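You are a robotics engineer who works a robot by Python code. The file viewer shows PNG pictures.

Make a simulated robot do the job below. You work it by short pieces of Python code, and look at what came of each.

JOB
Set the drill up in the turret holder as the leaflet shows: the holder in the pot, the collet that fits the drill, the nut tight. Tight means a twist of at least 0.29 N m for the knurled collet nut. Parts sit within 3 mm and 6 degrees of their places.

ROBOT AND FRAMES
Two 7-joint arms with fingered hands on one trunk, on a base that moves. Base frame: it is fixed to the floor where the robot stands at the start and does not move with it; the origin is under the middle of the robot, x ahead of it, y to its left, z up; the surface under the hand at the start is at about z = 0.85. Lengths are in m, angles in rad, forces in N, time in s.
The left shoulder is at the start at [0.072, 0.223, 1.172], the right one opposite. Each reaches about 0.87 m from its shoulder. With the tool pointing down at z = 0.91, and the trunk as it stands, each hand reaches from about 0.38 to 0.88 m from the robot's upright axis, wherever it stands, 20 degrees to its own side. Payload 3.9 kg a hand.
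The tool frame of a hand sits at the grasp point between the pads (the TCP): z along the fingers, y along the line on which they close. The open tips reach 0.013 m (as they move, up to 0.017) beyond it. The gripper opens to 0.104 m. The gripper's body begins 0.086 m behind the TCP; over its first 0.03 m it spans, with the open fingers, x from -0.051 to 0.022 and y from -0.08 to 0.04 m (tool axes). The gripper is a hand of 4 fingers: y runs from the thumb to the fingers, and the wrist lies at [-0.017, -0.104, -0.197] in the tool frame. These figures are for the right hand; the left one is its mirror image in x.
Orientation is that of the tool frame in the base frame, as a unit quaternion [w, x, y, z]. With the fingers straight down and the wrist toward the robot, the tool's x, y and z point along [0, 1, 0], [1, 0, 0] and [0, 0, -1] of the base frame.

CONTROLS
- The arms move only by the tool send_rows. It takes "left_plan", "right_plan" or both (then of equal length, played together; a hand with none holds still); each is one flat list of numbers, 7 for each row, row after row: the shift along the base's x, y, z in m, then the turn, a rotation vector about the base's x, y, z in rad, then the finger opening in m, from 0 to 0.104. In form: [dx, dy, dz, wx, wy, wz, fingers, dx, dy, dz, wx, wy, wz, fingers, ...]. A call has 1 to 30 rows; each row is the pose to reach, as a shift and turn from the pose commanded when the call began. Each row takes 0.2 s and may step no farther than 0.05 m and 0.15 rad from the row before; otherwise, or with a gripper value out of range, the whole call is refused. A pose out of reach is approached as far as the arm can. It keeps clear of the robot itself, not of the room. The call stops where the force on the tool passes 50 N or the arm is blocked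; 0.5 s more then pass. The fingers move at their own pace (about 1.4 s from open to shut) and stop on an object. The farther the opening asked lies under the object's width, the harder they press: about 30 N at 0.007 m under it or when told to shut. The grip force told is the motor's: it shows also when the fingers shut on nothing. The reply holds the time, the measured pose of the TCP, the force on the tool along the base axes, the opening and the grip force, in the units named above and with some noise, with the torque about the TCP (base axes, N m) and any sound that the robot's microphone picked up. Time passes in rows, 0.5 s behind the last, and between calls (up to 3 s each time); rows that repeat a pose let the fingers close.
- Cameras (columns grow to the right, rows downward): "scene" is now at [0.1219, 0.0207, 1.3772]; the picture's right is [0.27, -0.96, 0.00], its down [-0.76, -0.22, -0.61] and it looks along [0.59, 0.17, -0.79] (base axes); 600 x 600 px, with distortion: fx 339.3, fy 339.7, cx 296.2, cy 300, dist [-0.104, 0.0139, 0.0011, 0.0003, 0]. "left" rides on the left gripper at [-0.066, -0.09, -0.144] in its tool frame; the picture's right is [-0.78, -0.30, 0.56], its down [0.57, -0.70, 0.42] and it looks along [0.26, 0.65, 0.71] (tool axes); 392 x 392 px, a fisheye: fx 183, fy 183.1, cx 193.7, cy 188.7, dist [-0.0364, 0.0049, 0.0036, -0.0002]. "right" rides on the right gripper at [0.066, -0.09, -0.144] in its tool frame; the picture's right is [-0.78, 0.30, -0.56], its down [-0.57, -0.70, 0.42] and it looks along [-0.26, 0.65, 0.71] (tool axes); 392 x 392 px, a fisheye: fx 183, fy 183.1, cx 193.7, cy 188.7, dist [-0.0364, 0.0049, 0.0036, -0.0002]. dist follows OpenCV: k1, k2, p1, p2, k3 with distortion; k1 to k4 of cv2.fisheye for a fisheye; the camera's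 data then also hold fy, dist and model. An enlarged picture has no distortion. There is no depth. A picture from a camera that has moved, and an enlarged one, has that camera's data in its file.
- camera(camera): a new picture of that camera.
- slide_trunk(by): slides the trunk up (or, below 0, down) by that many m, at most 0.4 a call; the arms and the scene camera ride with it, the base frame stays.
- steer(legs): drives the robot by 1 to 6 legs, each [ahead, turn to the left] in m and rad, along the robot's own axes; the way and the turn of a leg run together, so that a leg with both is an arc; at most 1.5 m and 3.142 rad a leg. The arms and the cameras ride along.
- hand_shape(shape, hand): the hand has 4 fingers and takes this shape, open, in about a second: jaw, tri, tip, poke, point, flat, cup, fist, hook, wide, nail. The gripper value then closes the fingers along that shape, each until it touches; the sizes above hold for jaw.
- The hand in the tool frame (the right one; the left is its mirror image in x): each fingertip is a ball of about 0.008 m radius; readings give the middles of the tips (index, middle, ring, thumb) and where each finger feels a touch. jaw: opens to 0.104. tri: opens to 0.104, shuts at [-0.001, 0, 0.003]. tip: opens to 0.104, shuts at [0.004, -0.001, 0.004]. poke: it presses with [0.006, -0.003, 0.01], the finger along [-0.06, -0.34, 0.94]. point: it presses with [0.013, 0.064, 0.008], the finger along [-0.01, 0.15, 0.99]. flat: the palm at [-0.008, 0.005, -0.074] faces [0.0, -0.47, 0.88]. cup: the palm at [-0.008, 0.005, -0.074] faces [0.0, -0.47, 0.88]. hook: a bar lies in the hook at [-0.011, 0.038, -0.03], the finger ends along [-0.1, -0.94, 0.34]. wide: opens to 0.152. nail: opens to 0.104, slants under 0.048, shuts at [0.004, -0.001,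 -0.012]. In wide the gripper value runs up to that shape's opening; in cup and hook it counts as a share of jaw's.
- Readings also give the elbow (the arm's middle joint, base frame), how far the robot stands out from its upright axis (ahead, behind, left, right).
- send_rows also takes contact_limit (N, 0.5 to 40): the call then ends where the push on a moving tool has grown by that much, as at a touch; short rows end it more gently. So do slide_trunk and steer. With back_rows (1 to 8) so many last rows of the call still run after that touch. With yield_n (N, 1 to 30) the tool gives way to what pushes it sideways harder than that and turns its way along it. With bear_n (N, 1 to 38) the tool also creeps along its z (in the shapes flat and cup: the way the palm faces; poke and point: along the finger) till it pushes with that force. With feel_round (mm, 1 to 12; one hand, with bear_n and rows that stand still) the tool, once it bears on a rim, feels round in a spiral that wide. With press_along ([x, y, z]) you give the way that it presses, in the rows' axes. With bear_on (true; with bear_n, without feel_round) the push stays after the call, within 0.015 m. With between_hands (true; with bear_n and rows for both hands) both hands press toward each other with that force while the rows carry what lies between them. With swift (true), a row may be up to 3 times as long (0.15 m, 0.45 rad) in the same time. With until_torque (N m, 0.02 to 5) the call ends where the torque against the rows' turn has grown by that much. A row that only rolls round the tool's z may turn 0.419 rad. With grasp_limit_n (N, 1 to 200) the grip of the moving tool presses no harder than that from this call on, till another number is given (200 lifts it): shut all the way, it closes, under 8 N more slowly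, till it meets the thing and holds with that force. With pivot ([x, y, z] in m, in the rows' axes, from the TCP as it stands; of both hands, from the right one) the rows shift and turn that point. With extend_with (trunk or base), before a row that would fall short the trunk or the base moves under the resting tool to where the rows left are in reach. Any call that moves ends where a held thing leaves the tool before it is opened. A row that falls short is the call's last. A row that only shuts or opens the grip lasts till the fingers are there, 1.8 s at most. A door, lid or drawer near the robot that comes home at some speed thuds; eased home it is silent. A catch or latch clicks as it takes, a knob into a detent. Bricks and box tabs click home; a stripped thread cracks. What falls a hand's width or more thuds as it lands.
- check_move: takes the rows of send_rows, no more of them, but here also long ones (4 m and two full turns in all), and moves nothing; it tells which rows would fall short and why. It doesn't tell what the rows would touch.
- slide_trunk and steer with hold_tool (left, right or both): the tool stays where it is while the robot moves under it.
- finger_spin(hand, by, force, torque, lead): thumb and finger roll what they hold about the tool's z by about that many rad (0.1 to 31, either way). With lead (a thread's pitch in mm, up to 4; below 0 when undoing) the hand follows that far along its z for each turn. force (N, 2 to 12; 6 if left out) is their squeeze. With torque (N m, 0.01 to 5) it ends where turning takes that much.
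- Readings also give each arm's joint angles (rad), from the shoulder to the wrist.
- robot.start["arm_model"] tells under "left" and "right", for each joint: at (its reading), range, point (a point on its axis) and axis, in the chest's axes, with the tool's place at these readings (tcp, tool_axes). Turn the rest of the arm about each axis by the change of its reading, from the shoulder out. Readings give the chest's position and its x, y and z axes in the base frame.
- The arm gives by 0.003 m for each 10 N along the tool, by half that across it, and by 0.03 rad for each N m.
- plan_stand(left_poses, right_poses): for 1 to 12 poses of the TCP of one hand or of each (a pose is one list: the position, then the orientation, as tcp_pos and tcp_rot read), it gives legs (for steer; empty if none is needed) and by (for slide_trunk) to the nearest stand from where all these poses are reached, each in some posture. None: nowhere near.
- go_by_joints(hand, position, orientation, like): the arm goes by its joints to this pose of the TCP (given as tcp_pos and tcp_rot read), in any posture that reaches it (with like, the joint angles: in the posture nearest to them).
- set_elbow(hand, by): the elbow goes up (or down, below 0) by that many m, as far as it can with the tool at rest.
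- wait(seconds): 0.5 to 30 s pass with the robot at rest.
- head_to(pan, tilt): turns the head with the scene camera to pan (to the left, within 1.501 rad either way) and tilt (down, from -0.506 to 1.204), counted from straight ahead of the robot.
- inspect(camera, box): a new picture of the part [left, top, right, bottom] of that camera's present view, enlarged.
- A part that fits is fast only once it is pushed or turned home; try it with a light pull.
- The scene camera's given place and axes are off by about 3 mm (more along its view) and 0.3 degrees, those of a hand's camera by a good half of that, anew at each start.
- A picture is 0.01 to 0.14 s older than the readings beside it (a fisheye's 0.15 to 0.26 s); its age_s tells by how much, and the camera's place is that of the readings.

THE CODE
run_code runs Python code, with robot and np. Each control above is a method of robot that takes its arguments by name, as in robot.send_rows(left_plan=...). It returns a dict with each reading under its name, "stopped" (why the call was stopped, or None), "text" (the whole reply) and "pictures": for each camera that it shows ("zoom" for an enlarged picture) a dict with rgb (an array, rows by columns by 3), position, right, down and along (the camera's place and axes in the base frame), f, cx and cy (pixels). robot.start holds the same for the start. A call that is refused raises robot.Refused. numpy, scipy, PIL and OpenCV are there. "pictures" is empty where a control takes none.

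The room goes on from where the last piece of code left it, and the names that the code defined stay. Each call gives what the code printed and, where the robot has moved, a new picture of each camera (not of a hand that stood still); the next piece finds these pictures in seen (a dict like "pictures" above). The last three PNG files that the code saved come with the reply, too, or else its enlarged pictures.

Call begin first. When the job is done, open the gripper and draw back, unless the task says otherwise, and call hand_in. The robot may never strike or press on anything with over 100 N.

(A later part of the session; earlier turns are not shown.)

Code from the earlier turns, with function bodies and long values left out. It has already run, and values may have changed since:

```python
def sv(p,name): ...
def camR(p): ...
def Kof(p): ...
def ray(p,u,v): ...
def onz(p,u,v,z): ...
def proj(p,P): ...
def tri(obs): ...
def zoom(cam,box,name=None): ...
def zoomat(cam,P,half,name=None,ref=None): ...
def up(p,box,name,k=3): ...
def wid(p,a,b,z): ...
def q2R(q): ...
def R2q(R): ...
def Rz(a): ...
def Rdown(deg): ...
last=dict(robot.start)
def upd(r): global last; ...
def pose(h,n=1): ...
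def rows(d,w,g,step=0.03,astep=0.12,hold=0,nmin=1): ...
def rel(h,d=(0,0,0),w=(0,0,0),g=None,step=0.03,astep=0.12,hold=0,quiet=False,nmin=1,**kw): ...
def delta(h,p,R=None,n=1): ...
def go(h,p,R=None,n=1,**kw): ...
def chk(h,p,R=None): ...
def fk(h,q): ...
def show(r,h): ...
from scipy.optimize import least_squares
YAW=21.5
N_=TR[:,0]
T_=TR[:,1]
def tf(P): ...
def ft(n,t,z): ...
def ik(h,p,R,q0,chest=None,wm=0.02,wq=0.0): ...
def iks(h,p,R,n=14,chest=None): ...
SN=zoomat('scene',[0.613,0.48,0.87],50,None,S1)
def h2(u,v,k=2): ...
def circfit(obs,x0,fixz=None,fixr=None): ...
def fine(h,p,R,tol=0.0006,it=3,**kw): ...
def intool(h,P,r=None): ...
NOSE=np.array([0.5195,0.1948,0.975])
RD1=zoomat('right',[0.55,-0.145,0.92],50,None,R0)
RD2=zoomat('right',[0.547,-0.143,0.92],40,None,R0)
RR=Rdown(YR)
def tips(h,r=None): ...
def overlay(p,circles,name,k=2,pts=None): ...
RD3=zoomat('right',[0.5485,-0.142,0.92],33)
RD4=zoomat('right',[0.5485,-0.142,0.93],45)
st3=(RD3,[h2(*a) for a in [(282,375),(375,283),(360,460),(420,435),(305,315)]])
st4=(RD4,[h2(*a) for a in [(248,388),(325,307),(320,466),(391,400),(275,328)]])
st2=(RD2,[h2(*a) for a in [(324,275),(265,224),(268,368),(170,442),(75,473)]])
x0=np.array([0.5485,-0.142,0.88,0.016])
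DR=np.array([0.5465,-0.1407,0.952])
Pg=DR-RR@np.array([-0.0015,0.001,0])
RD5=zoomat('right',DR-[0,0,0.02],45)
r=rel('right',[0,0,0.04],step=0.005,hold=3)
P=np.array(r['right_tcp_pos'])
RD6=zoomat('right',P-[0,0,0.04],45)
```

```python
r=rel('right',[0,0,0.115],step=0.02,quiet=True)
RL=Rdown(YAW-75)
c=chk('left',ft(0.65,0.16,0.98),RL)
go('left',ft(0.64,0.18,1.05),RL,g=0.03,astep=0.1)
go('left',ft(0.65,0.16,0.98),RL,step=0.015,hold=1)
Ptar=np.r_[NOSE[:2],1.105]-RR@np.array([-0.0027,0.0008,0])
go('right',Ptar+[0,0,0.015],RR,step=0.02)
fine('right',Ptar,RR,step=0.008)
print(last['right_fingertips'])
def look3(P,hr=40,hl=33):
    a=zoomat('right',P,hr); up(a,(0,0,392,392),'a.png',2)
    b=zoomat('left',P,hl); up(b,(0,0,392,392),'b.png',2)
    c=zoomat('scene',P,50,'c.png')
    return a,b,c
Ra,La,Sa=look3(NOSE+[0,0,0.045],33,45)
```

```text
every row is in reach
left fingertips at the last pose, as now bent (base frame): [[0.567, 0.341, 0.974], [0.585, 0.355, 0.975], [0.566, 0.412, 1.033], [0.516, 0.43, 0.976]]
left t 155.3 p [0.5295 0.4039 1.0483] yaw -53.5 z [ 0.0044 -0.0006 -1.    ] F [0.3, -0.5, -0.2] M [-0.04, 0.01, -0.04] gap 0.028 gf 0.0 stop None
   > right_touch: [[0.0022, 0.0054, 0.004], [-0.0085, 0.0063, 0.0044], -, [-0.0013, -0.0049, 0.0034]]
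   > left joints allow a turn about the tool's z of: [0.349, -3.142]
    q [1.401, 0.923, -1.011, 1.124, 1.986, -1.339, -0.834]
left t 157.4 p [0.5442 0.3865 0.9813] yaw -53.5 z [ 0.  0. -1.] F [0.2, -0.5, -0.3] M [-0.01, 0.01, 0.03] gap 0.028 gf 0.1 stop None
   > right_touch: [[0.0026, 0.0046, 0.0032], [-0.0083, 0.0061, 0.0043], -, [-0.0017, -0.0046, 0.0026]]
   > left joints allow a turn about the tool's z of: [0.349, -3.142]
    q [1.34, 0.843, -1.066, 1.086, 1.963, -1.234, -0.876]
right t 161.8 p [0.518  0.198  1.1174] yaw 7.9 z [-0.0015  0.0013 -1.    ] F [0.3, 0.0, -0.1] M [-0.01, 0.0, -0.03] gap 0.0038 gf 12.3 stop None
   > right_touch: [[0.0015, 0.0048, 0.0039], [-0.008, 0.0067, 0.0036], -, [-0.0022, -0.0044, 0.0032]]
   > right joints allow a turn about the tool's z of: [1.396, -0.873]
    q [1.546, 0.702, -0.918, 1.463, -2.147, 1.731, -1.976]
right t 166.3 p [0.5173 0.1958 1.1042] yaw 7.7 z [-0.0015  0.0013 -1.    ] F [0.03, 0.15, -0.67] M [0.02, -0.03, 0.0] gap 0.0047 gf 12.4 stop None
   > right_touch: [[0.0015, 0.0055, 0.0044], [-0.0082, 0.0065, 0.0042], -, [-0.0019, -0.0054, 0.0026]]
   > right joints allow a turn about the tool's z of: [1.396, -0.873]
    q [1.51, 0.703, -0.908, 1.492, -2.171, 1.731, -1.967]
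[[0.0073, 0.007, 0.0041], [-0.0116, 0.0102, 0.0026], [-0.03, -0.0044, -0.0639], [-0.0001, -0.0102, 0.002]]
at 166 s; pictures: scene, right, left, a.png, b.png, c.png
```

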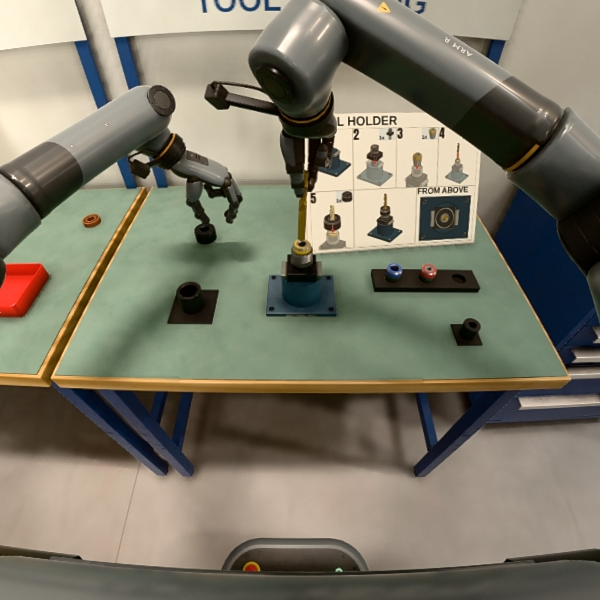

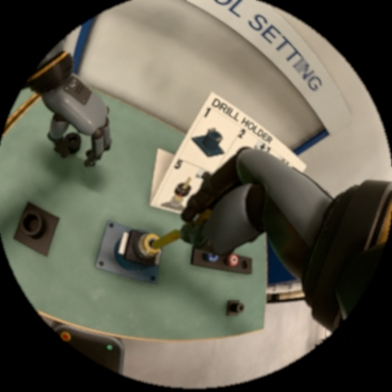

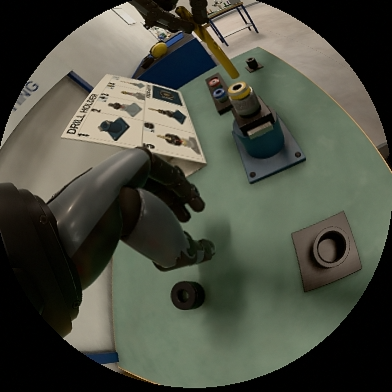

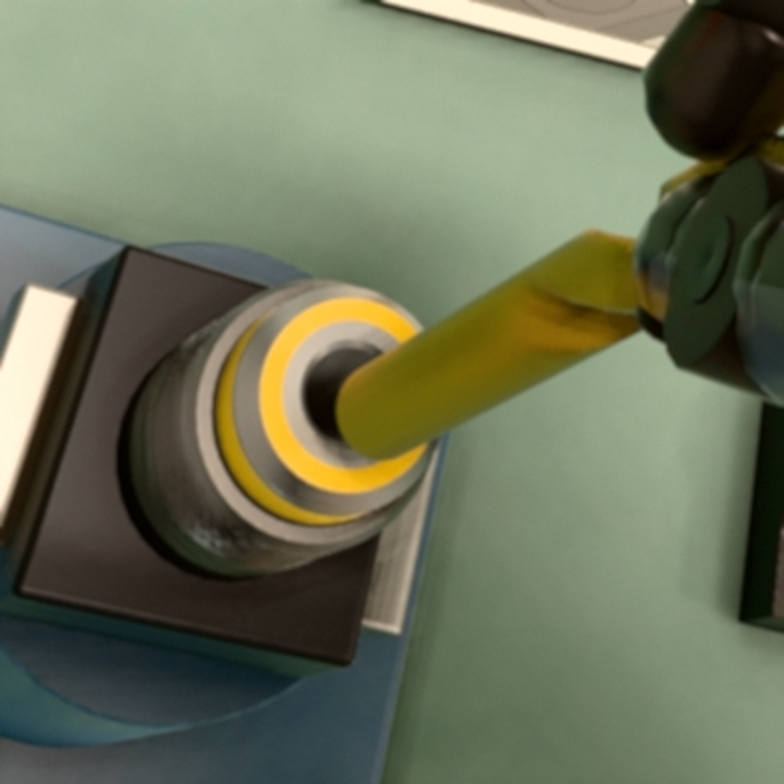

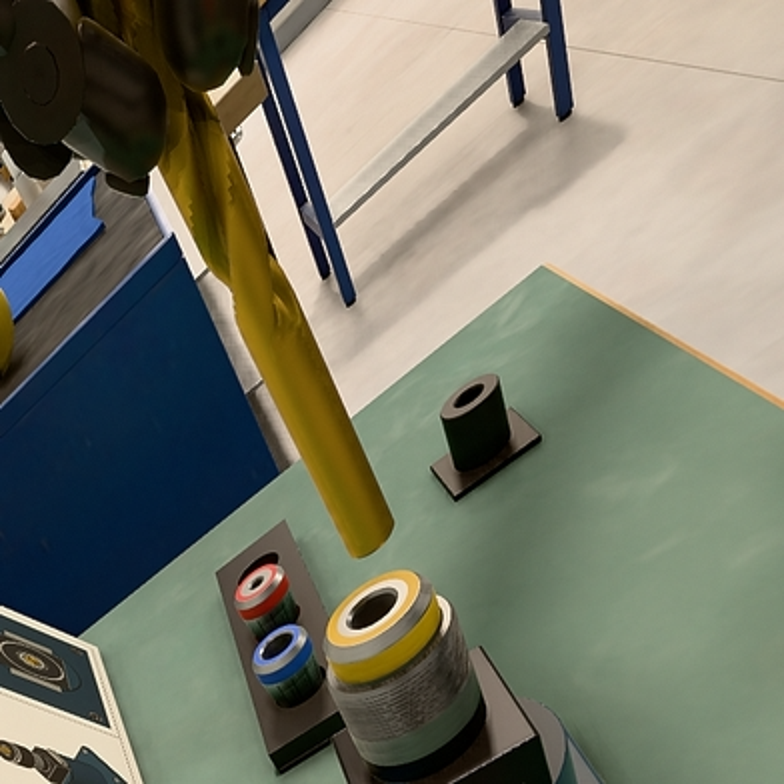

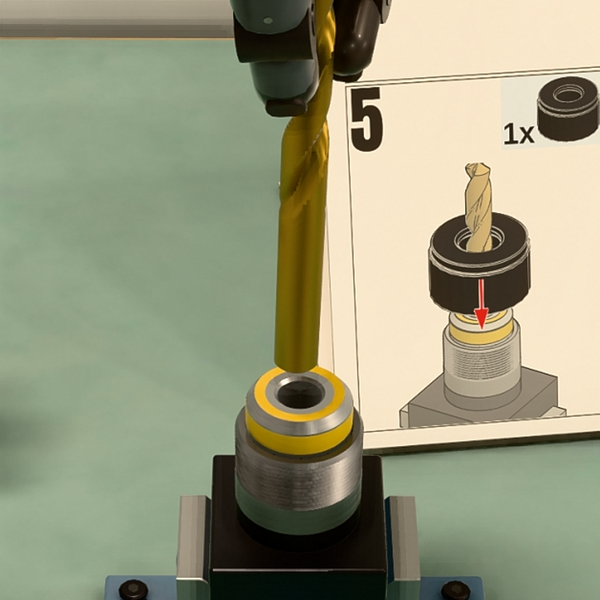

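```python
from scipy.ndimage import map_coordinates
def drill_off(p,C,zs):
    """horizontal offset (across the line of sight) of the drill's axis from the vertical through C, at heights zs"""
    im=np.asarray(p['rgb']).astype(float); s=1-im[...,2]/(im[...,0]+8)
    d=np.array(C)-p['position']; d[2]=0; d/=np.linalg.norm(d); e=np.array([-d[1],d[0],0]); out=[]
    for z in zs:
        x=np.linspace(-0.016,0.016,321); uv=proj(p,np.r_[C[:2],z]+np.outer(x,e))
        v=map_coordinates(s,[uv[:,1],uv[:,0]],order=1)>0.55
        idx=np.where(v)[0]
        if len(idx)<10: continue
        runs=np.split(idx,np.where(np.diff(idx)>6)[0]+1); b=max(runs,key=len)
        out.append((z,(x[b[0]]+x[b[-1]])/2,x[b[-1]]-x[b[0]]))
    return e,np.array(out)
x0=np.r_[NOSE[:2],0.987,0.0138]
cS=circfit([(Sa,[(254,391),(344,392),(299,418),(272,372),(328,373)])],x0,fixz=0.987)[0]
cL=circfit([(La,[h2(*a) for a in [(326,632),(420,582),(400,569),(345,647),(390,628),(355,588)]])],x0,fixz=0.987)[0]
cR=circfit([(Ra,[h2(*a) for a in [(259,395),(350,297),(350,494),(410,320),(415,458)]])],x0,fixz=0.987)[0]
print(cS,cL,cR)
zs=np.arange(1.012,1.052,0.005)
for p,c in ((Sa,cS),(La,cL),(Ra,cR)):
    e,o=drill_off(p,c[:3],zs); print(tf(e)); print((o*[1,1000,1000]).T.round(3))
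```

```text
[0.5195 0.1947 0.987  0.013 ] [0.5217 0.1862 0.987  0.0149] [0.5226 0.1926 0.987  0.0139]
[0.0199 0.9998 0.    ]
[[ 1.012  1.017  1.022  1.027  1.032  1.037  1.042  1.047  1.052]
 [ 0.9    0.75   0.65   0.6    0.45   0.35   0.25   0.15   0.   ]
 [12.6   12.7   12.7   12.6   12.7   12.7   12.7   12.7   12.4  ]]
[ 0.9992 -0.0406  0.    ]
[[ 1.012  1.017  1.022  1.027  1.032  1.037  1.042  1.047  1.052]
 [-6.2   -5.95  -5.6   -5.25  -4.9   -4.55  -4.25  -3.95  -3.65 ]
 [13.    13.1   13.    13.1   13.    13.1   13.1   13.1   13.1  ]]
[0.7645 0.6447 0.    ]
[[ 1.012  1.017  1.022  1.027  1.032  1.037  1.042  1.047  1.052]
 [-2.45  -3.65  -3.45  -3.35  -3.2   -3.1   -2.95  -2.85  -2.7  ]
 [14.9   12.3   12.3   12.3   12.2   12.2   12.3   12.1   12.2  ]]
at 166 s; pictures: none, as the robot has not moved
```

```python
rel('right',0.0005*N_+0.0009*T_+[0,0,-0.006],-0.06*T_-0.021*N_,astep=0.02,hold=3)
print(last['right_fingertips'])
Ra,La,Sa=look3(NOSE+[0,0,0.04],33,40)
def ring(p,C,r0=0.0138):
    """centre of the collet's yellow top ring: fit of its inner edge, at C's height"""
    im=np.asarray(p['rgb']).astype(float); s=1-im[...,2]/(im[...,0]+8); c=np.array(C[:3],float)
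    for it in range(3):
        pts=[]
        for a in np.linspace(0,2*np.pi,72,endpoint=False):
            rr=np.linspace(0.0088,0.0128,81); d=np.array([np.cos(a),np.sin(a),0]); uv=proj(p,c+np.outer(rr,d))
            v=map_coordinates(s,[uv[:,1],uv[:,0]],order=1)
            if v[-12:].max()-v[:8].mean()<0.15: continue
            g=np.diff(v); i=np.argmax(np.convolve(g,np.ones(7),'same')); pts.append(c+d*(rr[i]+rr[i+1])/2)
        pts=np.array(pts); f=least_squares(lambda x:np.hypot(*(pts[:,:2]-x[:2]).T)-x[2],np.r_[c[:2],0.0105],loss='soft_l1',f_scale=1e-4); c[:2]=f.x[:2]
    return c,f.x[2],len(pts),np.median(np.abs(f.fun))
def measure(zs):
    res=[]
    for nm,p,c in (('S',Sa,cS),('L',La,cL),('R',Ra,cR)):
        cc,rr,n,err=ring(p,c); e,o=drill_off(p,cc,zs); o=o[np.abs(o[:,2]-np.median(o[:,2]))<0.0006]
        k=np.polyfit(o[:,0]-0.987,o[:,1],1)
        print(nm,'ring',cc,'r %.4f n %d err %.5f'%(rr,n,err),'e',tf(e)[:2],'off at mouth %.2f mm slope %.3f'%(k[1]*1000,k[0]),'w %.1f'%(np.median(o[:,2])*1000),len(o)); res.append((e,k))
    return res
m=measure(np.arange(1.010,1.047,0.003))
```

```text
right t 167.7 p [0.518  0.1979 1.1   ] yaw 7.8 z [ 0.0632  0.0086 -0.998 ] F [0.23, -0.22, -1.01] M [-0.02, -0.03, 0.02] gap 0.0036 gf 13.1 stop None
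   > right_touch: [[0.0016, 0.0057, 0.004], [-0.0081, 0.0057, 0.0041], -, [-0.0021, -0.0052, 0.0027]]
   > right joints allow a turn about the tool's z of: [1.571, -0.873]
    q [1.506, 0.714, -0.932, 1.545, -2.218, 1.716, -1.927]
[[0.0073, 0.007, 0.0041], [-0.0105, 0.0085, 0.003], [-0.03, -0.0044, -0.0639], [0.0, -0.0108, 0.0021]]
S ring [0.5197 0.1946 0.987 ] r 0.0102 n 66 err 0.00016 e [0.0203 0.9998] off at mouth -1.84 mm slope 0.022 w 12.5 13
L ring [0.5216 0.1865 0.987 ] r 0.0110 n 72 err 0.00017 e [ 0.9992 -0.0406] off at mouth -1.23 mm slope 0.009 w 12.9 8
R ring [0.5243 0.1932 0.987 ] r 0.0106 n 54 err 0.00009 e [0.7467 0.6651] off at mouth -2.20 mm slope 0.018 w 12.0 13
at 168 s; pictures: scene, right, a.png, b.png, c.png
```

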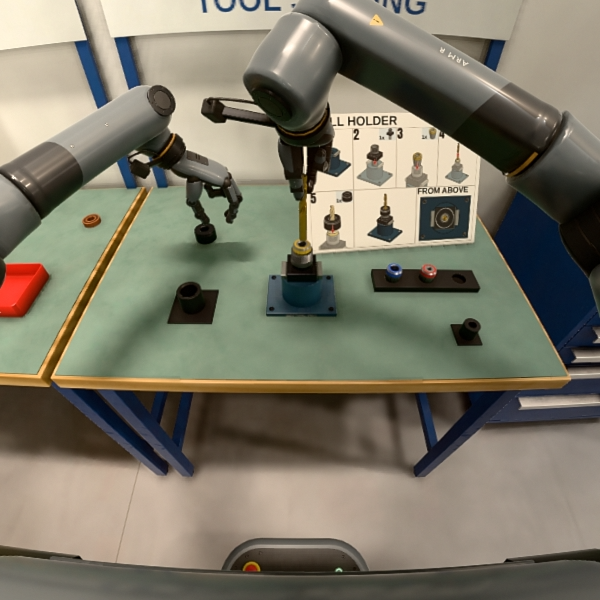

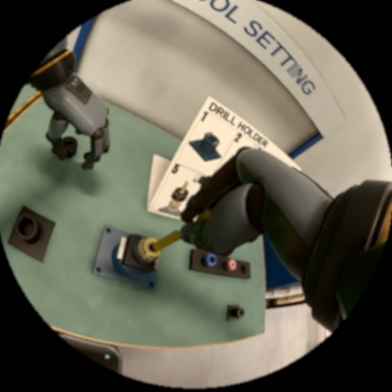

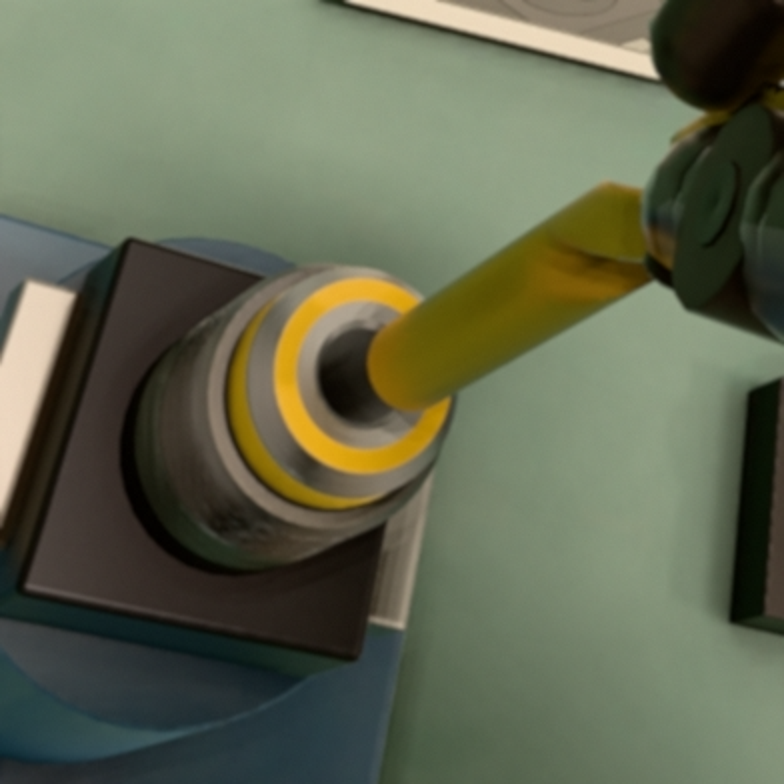

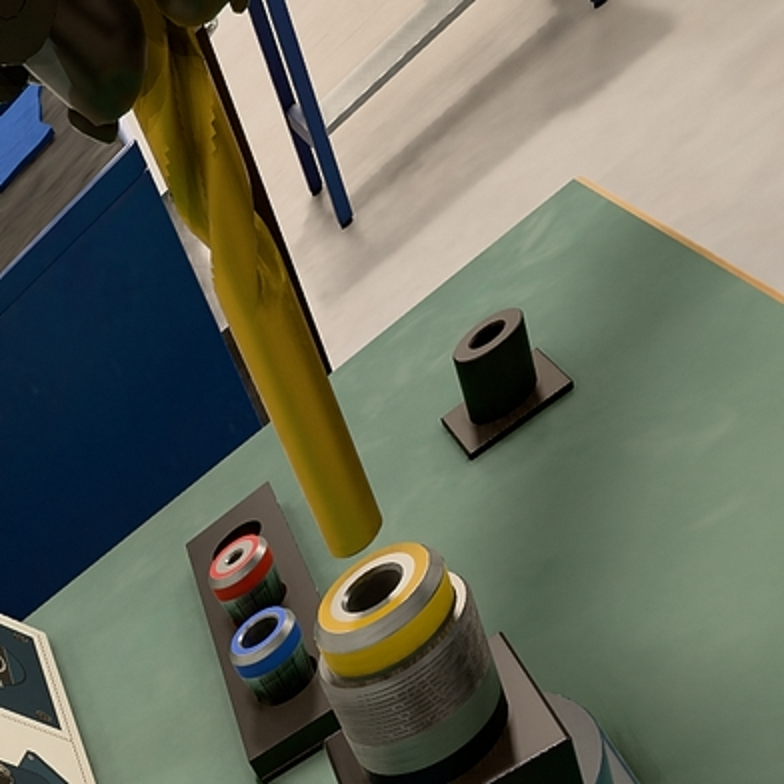

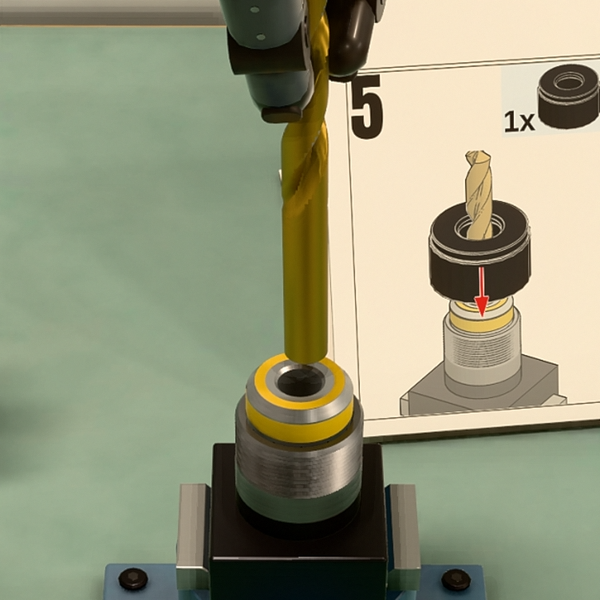

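```python
rel('right',0.0002*N_+[0,0,-0.007],-0.009*T_+0.016*N_,nmin=3,hold=3)
print(last['right_fingertips'])
Ra,La,Sa=look3(NOSE+[0,0,0.035],33,36)
m=measure(np.arange(1.006,1.040,0.003))
```

```text
right t 169.0 p [0.5187 0.1967 1.0934] yaw 7.7 z [ 0.0682  0.0173 -0.9975] F [-0.18, 0.36, -1.06] M [0.03, 0.04, -0.01] gap 0.0036 gf 12.5 stop None
   > right_touch: [[0.0014, 0.0048, 0.0039], [-0.0082, 0.0057, 0.0033], -, [-0.0016, -0.0052, 0.0029]]
   > right joints allow a turn about the tool's z of: [1.571, -0.873]
    q [1.491, 0.721, -0.935, 1.562, -2.227, 1.7, -1.911]
[[0.0073, 0.007, 0.0041], [-0.0105, 0.0085, 0.003], [-0.03, -0.0044, -0.0639], [0.0, -0.0108, 0.0021]]
S ring [0.5199 0.1947 0.987 ] r 0.0103 n 55 err 0.00020 e [0.0201 0.9998] off at mouth -1.37 mm slope 0.013 w 12.5 12
L ring [0.5216 0.186  0.987 ] r 0.0109 n 54 err 0.00018 e [ 0.9992 -0.0411] off at mouth -0.04 mm slope 0.004 w 12.9 9
R ring [0.5233 0.1926 0.987 ] r 0.0105 n 54 err 0.00007 e [0.7383 0.6745] off at mouth -0.83 mm slope 0.008 w 11.9 11
at 169 s; pictures: scene, right, a.png, b.png, c.png
```

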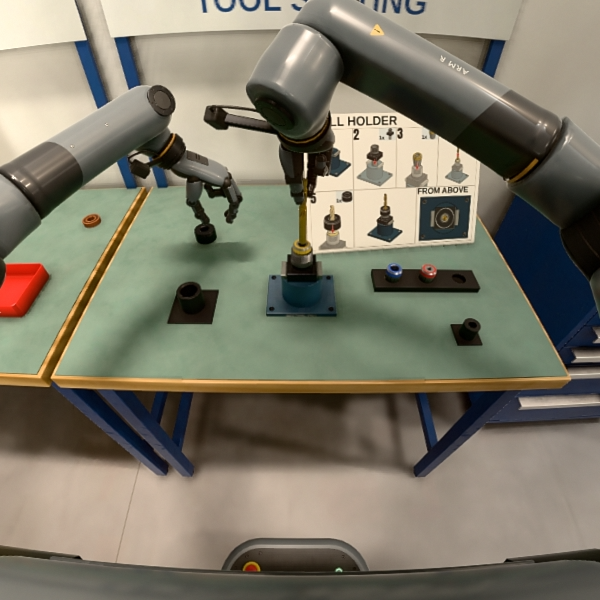

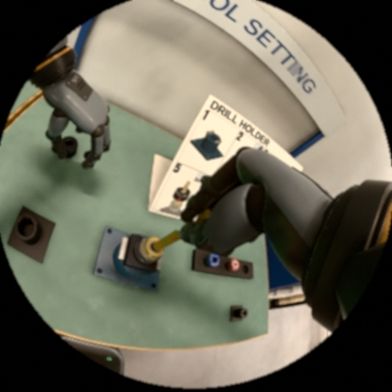

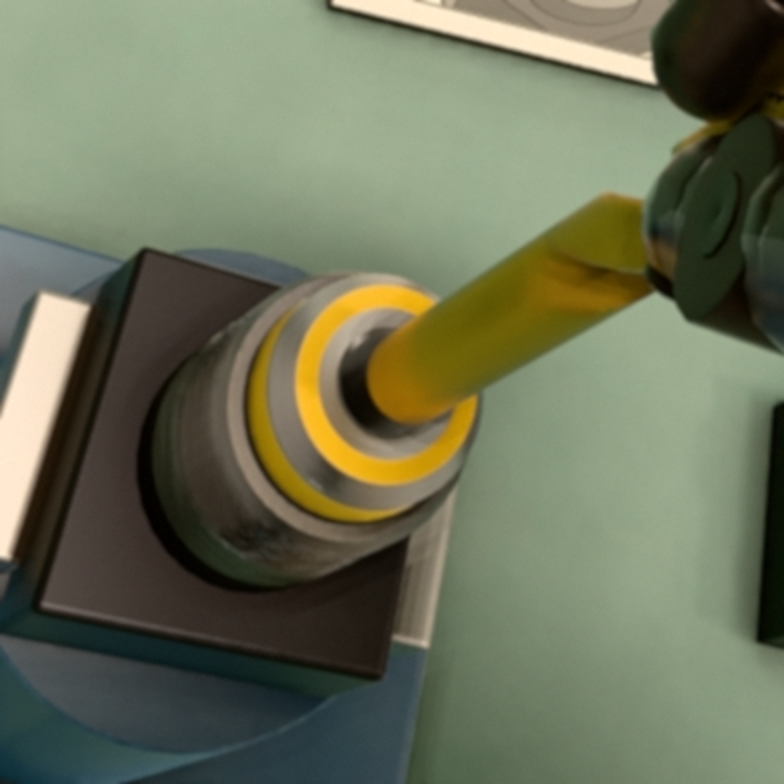

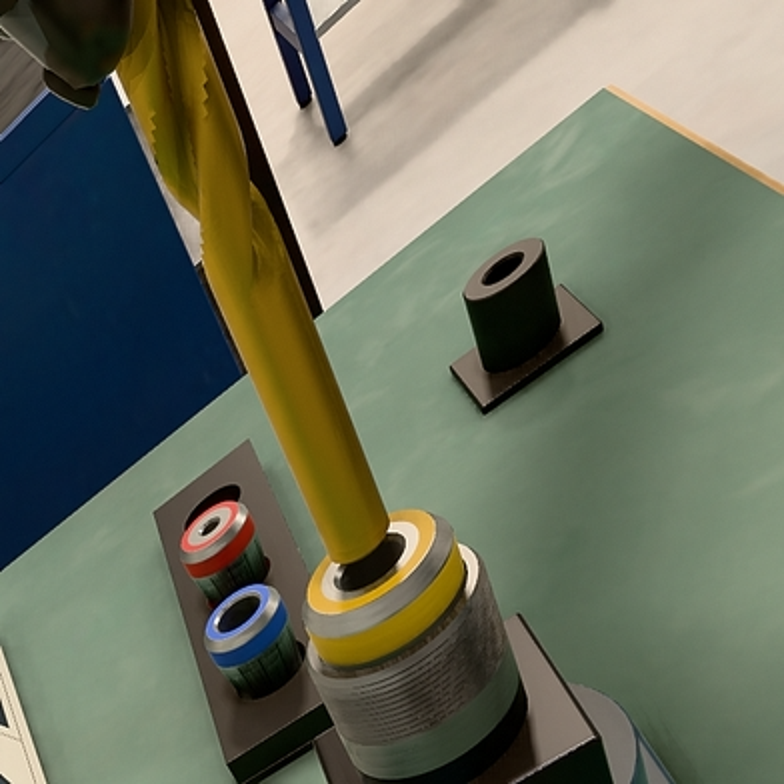

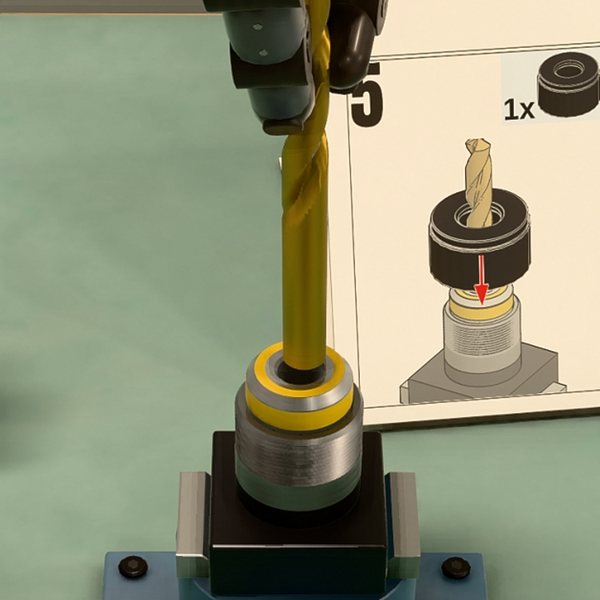

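```python
rel('right',0.0007*T_+[0,0,-0.002],0.006*N_,nmin=2,hold=3,quiet=True)
Ra,La,Sa=look3(NOSE+[0,0,0.035],33,36)
m=measure(np.arange(1.006,1.038,0.003))
ot,on=m[0][1][1],m[1][1][1]
if max(abs(ot),abs(on))<0.0011:
    r=rel('right',-0.7*ot*T_-0.7*on*N_+[0,0,-0.003],nmin=3,contact_limit=2.5,quiet=True)
    if not r['stopped']: r=rel('right',[0,0,-0.015],step=0.001,contact_limit=2.5)
    else: show(r,'right')
    Ra,La,Sa=look3(NOSE+[0,0,0.035],33,36)
```

```text
S ring [0.5199 0.1947 0.987 ] r 0.0102 n 55 err 0.00019 e [0.0202 0.9998] off at mouth 0.57 mm slope -0.001 w 12.5 11
L ring [0.5215 0.1862 0.987 ] r 0.0110 n 49 err 0.00013 e [ 0.9992 -0.0409] off at mouth 0.16 mm slope 0.004 w 13.1 9
R ring [0.5229 0.1921 0.987 ] r 0.0105 n 55 err 0.00009 e [0.7372 0.6757] off at mouth 0.54 mm slope -0.000 w 11.9 10
right t 174.4 p [0.5176 0.1974 1.0729] yaw 7.6 z [ 0.0649  0.0256 -0.9976] F [0.1, -0.1, -1.4] M [0.0, 0.0, 0.0] gap 0.0043 gf 13.5 stop None
   > right_touch: [[0.0019, 0.0044, 0.004], [-0.0076, 0.0058, 0.0039], -, [-0.0016, -0.0051, 0.0014]]
   > right joints allow a turn about the tool's z of: [1.745, -0.873]
    q [1.459, 0.724, -0.955, 1.585, -2.241, 1.672, -1.885]
at 174 s; pictures: scene, right, a.png, b.png, c.png
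```

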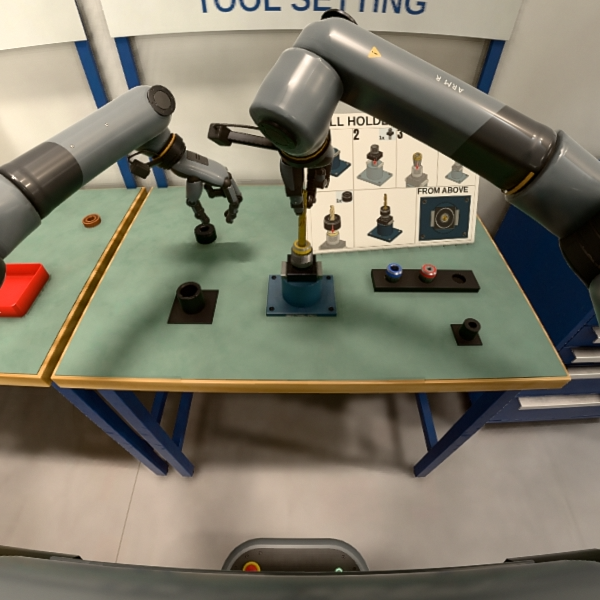

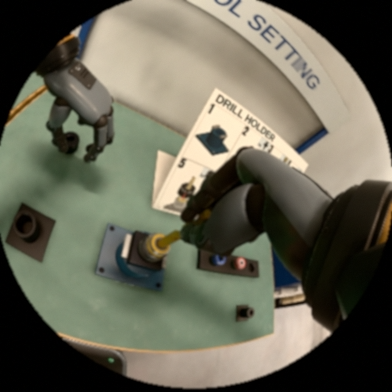

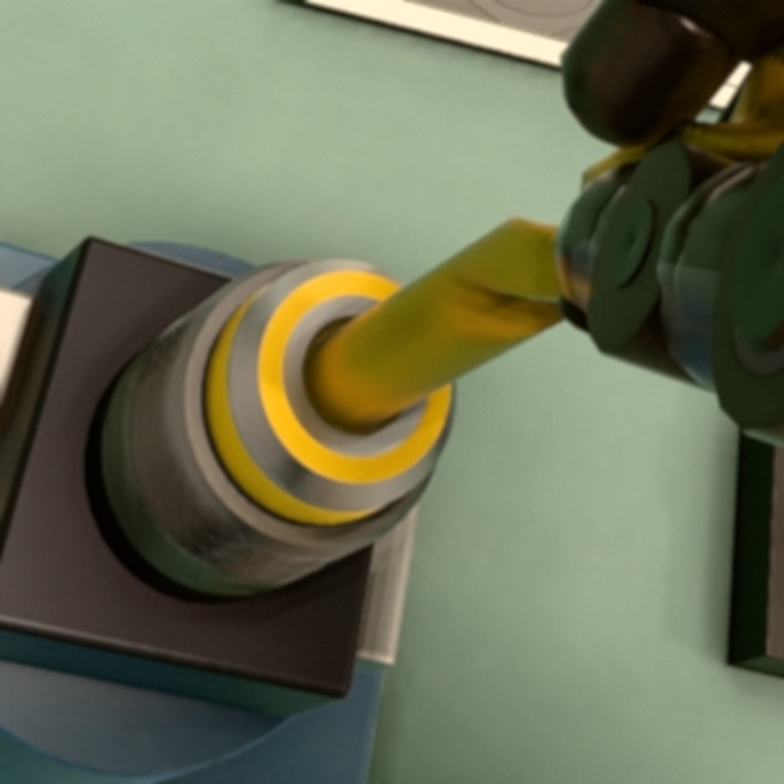

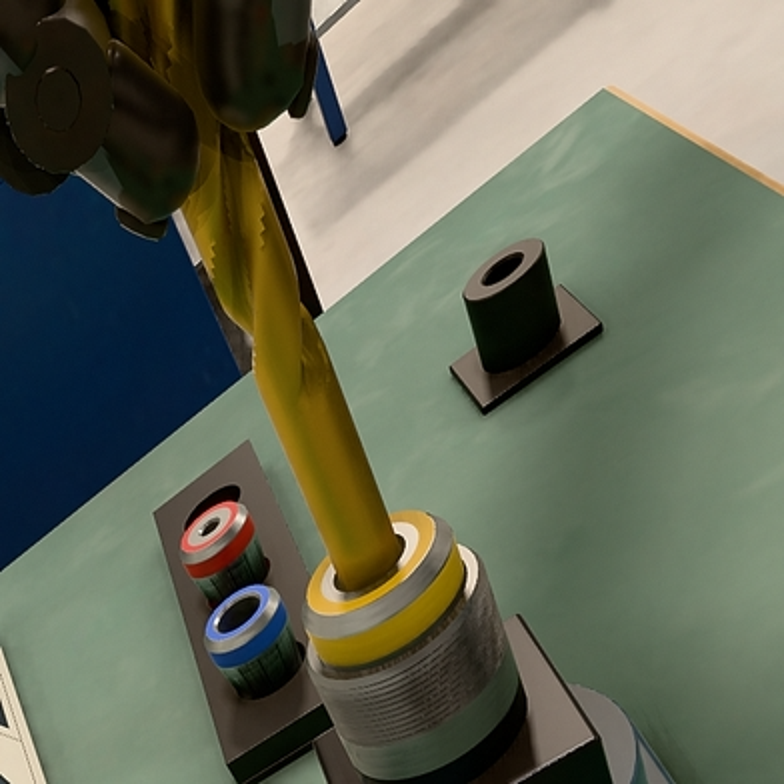

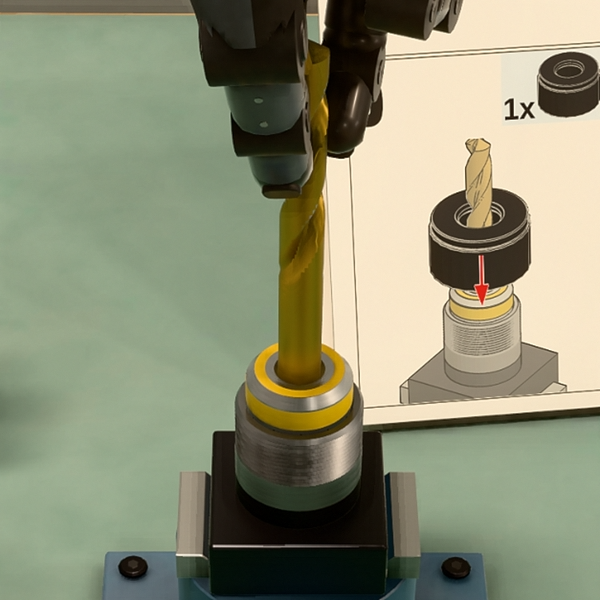

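```python
r=rel('right',[0,0,-0.02],step=0.002,contact_limit=3)
if not r['stopped']: r=rel('right',[0,0,-0.025],step=0.001,contact_limit=3)
show(upd(robot.wait(seconds=1)),'right')
Ra,La,Sa=look3(NOSE+[0,0,0.035],33,36)
```

```text
right t 176.9 p [0.5173 0.1965 1.0522] yaw 7.6 z [ 0.0649  0.0256 -0.9976] F [-0.5, 0.0, 0.7] M [0.02, -0.01, 0.0] gap 0.0041 gf 13.1 stop None
   > right_touch: [[0.0018, 0.0036, 0.0037], [-0.0085, 0.0062, 0.0036], -, [-0.0017, -0.0047, 0.0022]]
   > right joints allow a turn about the tool's z of: [1.745, -0.873]
    q [1.431, 0.726, -0.977, 1.602, -2.262, 1.646, -1.861]
right t 178.8 p [0.5181 0.1969 1.0477] yaw 7.6 z [ 0.0649  0.0256 -0.9976] F [0.8, -0.1, -1.2] M [0.01, 0.02, -0.01] gap 0.0039 gf 13.3 stop stopped in row 7 (right hand): the force on the tool changed by as much as was asked; the commanded pose now lies on the row's line, as far along as the tool got
   > right_touch: [[0.002, 0.0039, 0.0043], [-0.0077, 0.0064, 0.0046], -, [-0.0027, -0.0051, 0.0027]]
   > right joints allow a turn about the tool's z of: [1.745, -0.873]
   > stopped in row 7 (right hand): the force on the tool changed by as much as was asked; the commanded pose now lies on the row's line, as far along as the tool got
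    q [1.428, 0.724, -0.983, 1.602, -2.265, 1.641, -1.857]
right t 179.8 p [0.5182 0.1968 1.0477] yaw 7.6 z [ 0.0649  0.0256 -0.9976] F [-0.2, -0.17, 0.84] M [-0.02, -0.02, 0.02] gap 0.0039 gf 13.2 stop None
   > right_touch: [[0.0014, 0.0041, 0.0044], [-0.0077, 0.0057, 0.0041], -, [-0.0019, -0.0052, 0.0035]]
    q [1.428, 0.724, -0.983, 1.602, -2.265, 1.641, -1.857]
at 180 s; pictures: scene, right, a.png, b.png, c.png
```

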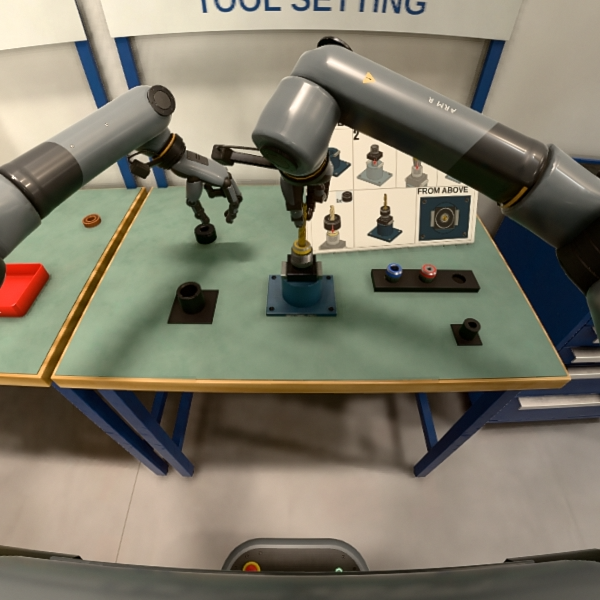

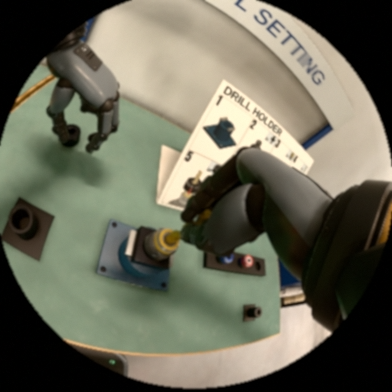

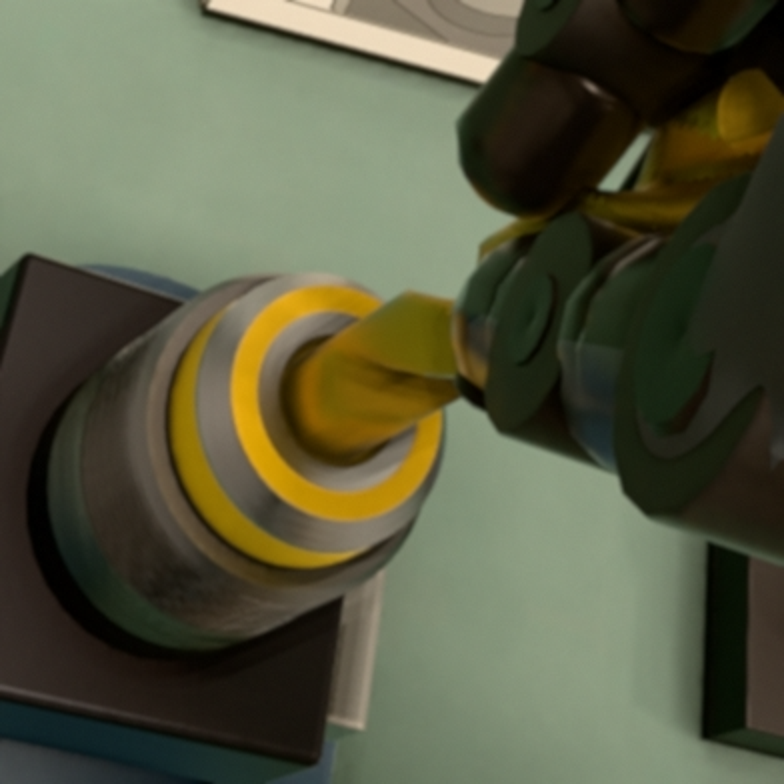

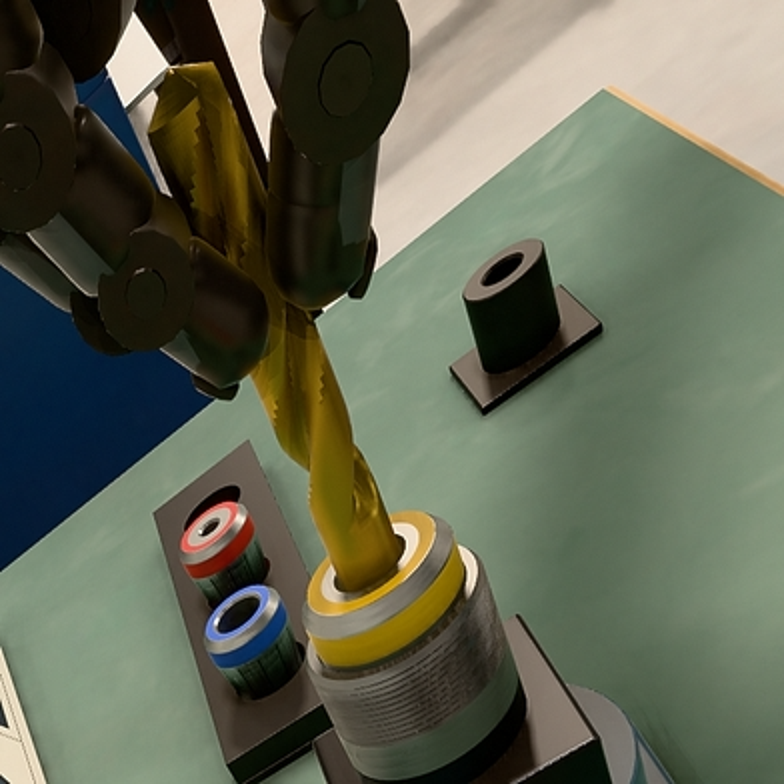

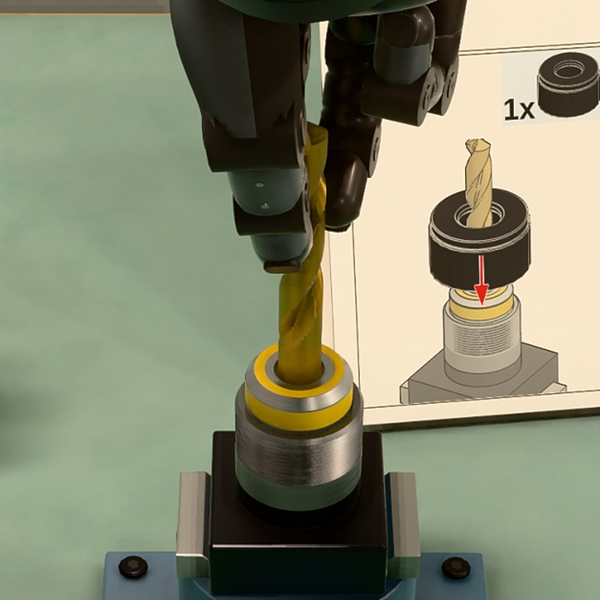

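```python
rel('right',g=0.04,hold=2)
rel('right',[0,0,0.07],step=0.012,hold=1)
go('right',ft(0.52,-0.22,1.15),RR,step=0.03,hold=1)
La=zoomat('left',NOSE+[0,0,0.035],36); up(La,(0,0,392,392),'b.png',2)
Sa=zoomat('scene',NOSE+[0,0,0.03],50,'c.png')
LNa=zoomat('left',[0.613,0.48,0.87],33); up(LNa,(0,0,392,392),'a.png',2)
```

```text
right t 181.8 p [0.5183 0.1969 1.0475] yaw 7.6 z [ 0.0649  0.0256 -0.9976] F [-0.03, 0.12, 0.14] M [-0.01, -0.01, 0.0] gap 0.0401 gf 0.2 stop None
   > right joints allow a turn about the tool's z of: [1.745, -0.873]
    q [1.428, 0.724, -0.983, 1.602, -2.265, 1.641, -1.857]
right t 183.5 p [0.5179 0.1981 1.1185] yaw 7.6 z [ 0.0649  0.0256 -0.9976] F [-0.1, -0.3, -0.5] M [0.0, 0.02, -0.02] gap 0.0401 gf 0.1 stop None
   > right joints allow a turn about the tool's z of: [1.571, -0.873]
    q [1.543, 0.728, -0.93, 1.531, -2.183, 1.712, -1.93]
right t 186.2 p [ 0.5642 -0.0139  1.1508] yaw 8.4 z [-0.0013 -0.0015 -1.    ] F [1.1, 0.5, 0.5] M [-0.04, 0.04, -0.02] gap 0.0403 gf 0.0 stop None
   > right joints allow a turn about the tool's z of: [2.094, -0.524]
    q [1.276, 1.339, -0.698, 1.765, -1.887, 1.614, -2.265]
at 186 s; pictures: scene, right, b.png, c.png, a.png
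```

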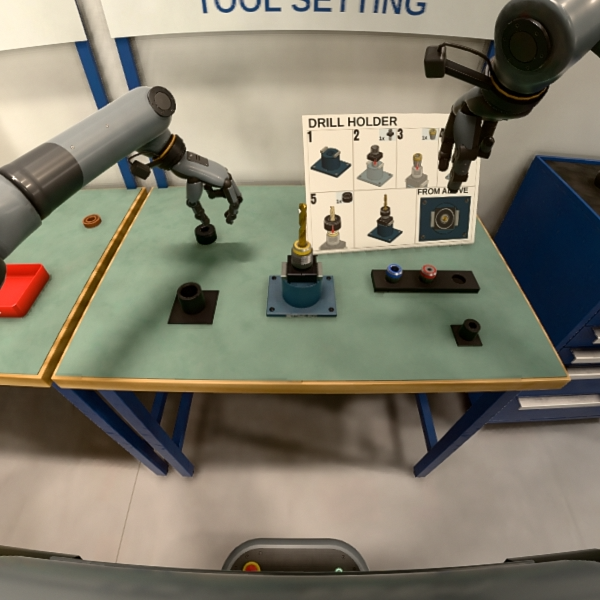

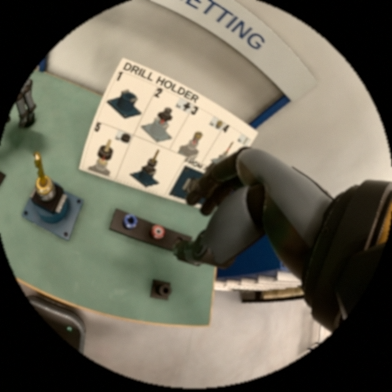

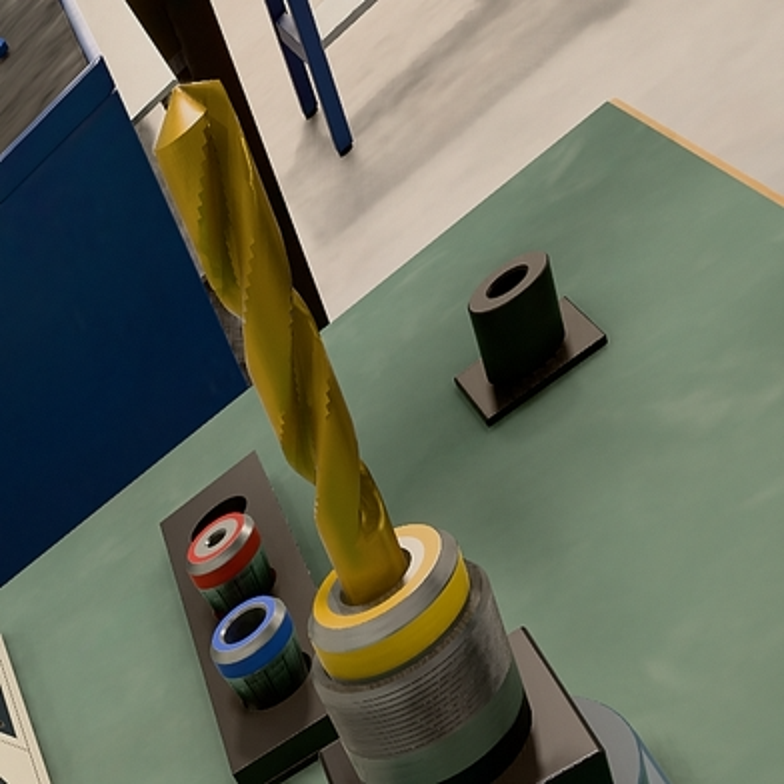

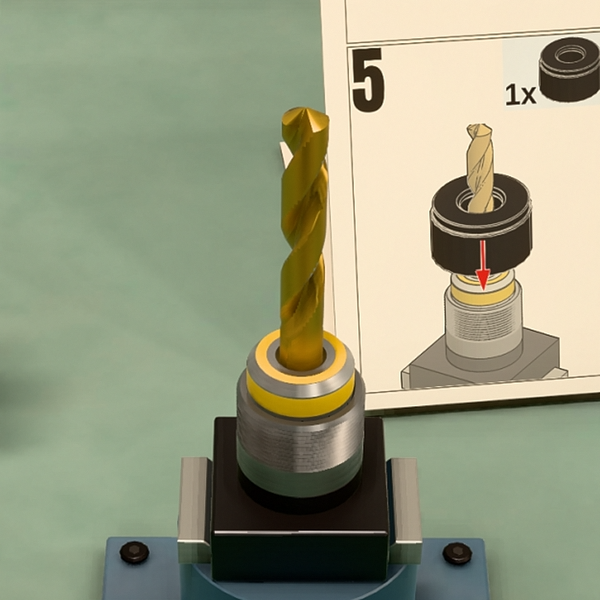

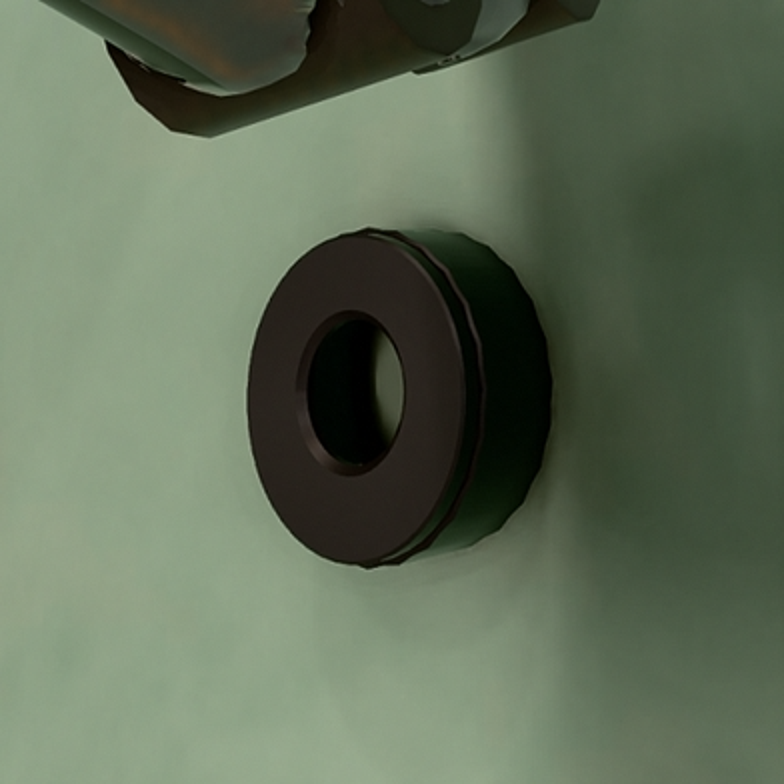

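```python
print('drill tip',tri([(La,*h2(180,86)),(Sa,305,110)]))
d=ray(Sa,305,110); o=Sa['position']; s=((NOSE[:2]-o[:2])@d[:2])/(d[:2]@d[:2]); print(o+s*d)
go('left',ft(0.70,0.22,1.0),Rdown(YAW-30),g=0.08,astep=0.1,quiet=True)
go('left',[0.613,0.48,0.945],Rdown(YAW),step=0.02,astep=0.1,hold=3)
LNb=zoomat('left',[0.613,0.48,0.87],36); up(LNb,(0,0,392,392),'a.png',2)
sv(SN,'c.png')
```

```text
drill tip (array([0.5179, 0.1939, 1.0742]), [np.float64(0.0012562955989572303), np.float64(0.00125629559895759)])
[0.5195 0.1947 1.0715]
left t 191.0 p [0.6112 0.4789 0.9457] yaw 21.8 z [-0.0039 -0.0022 -1.    ] F [0.17, 0.09, 0.16] M [-0.01, -0.04, -0.03] gap 0.0814 gf 0.0 stop None
   > left joints allow a turn about the tool's z of: [0.524, -0.873]
    q [1.414, 0.803, -1.438, 1.073, 1.265, -0.871, 0.723]
at 191 s; pictures: scene, left, a.png, c.png
```

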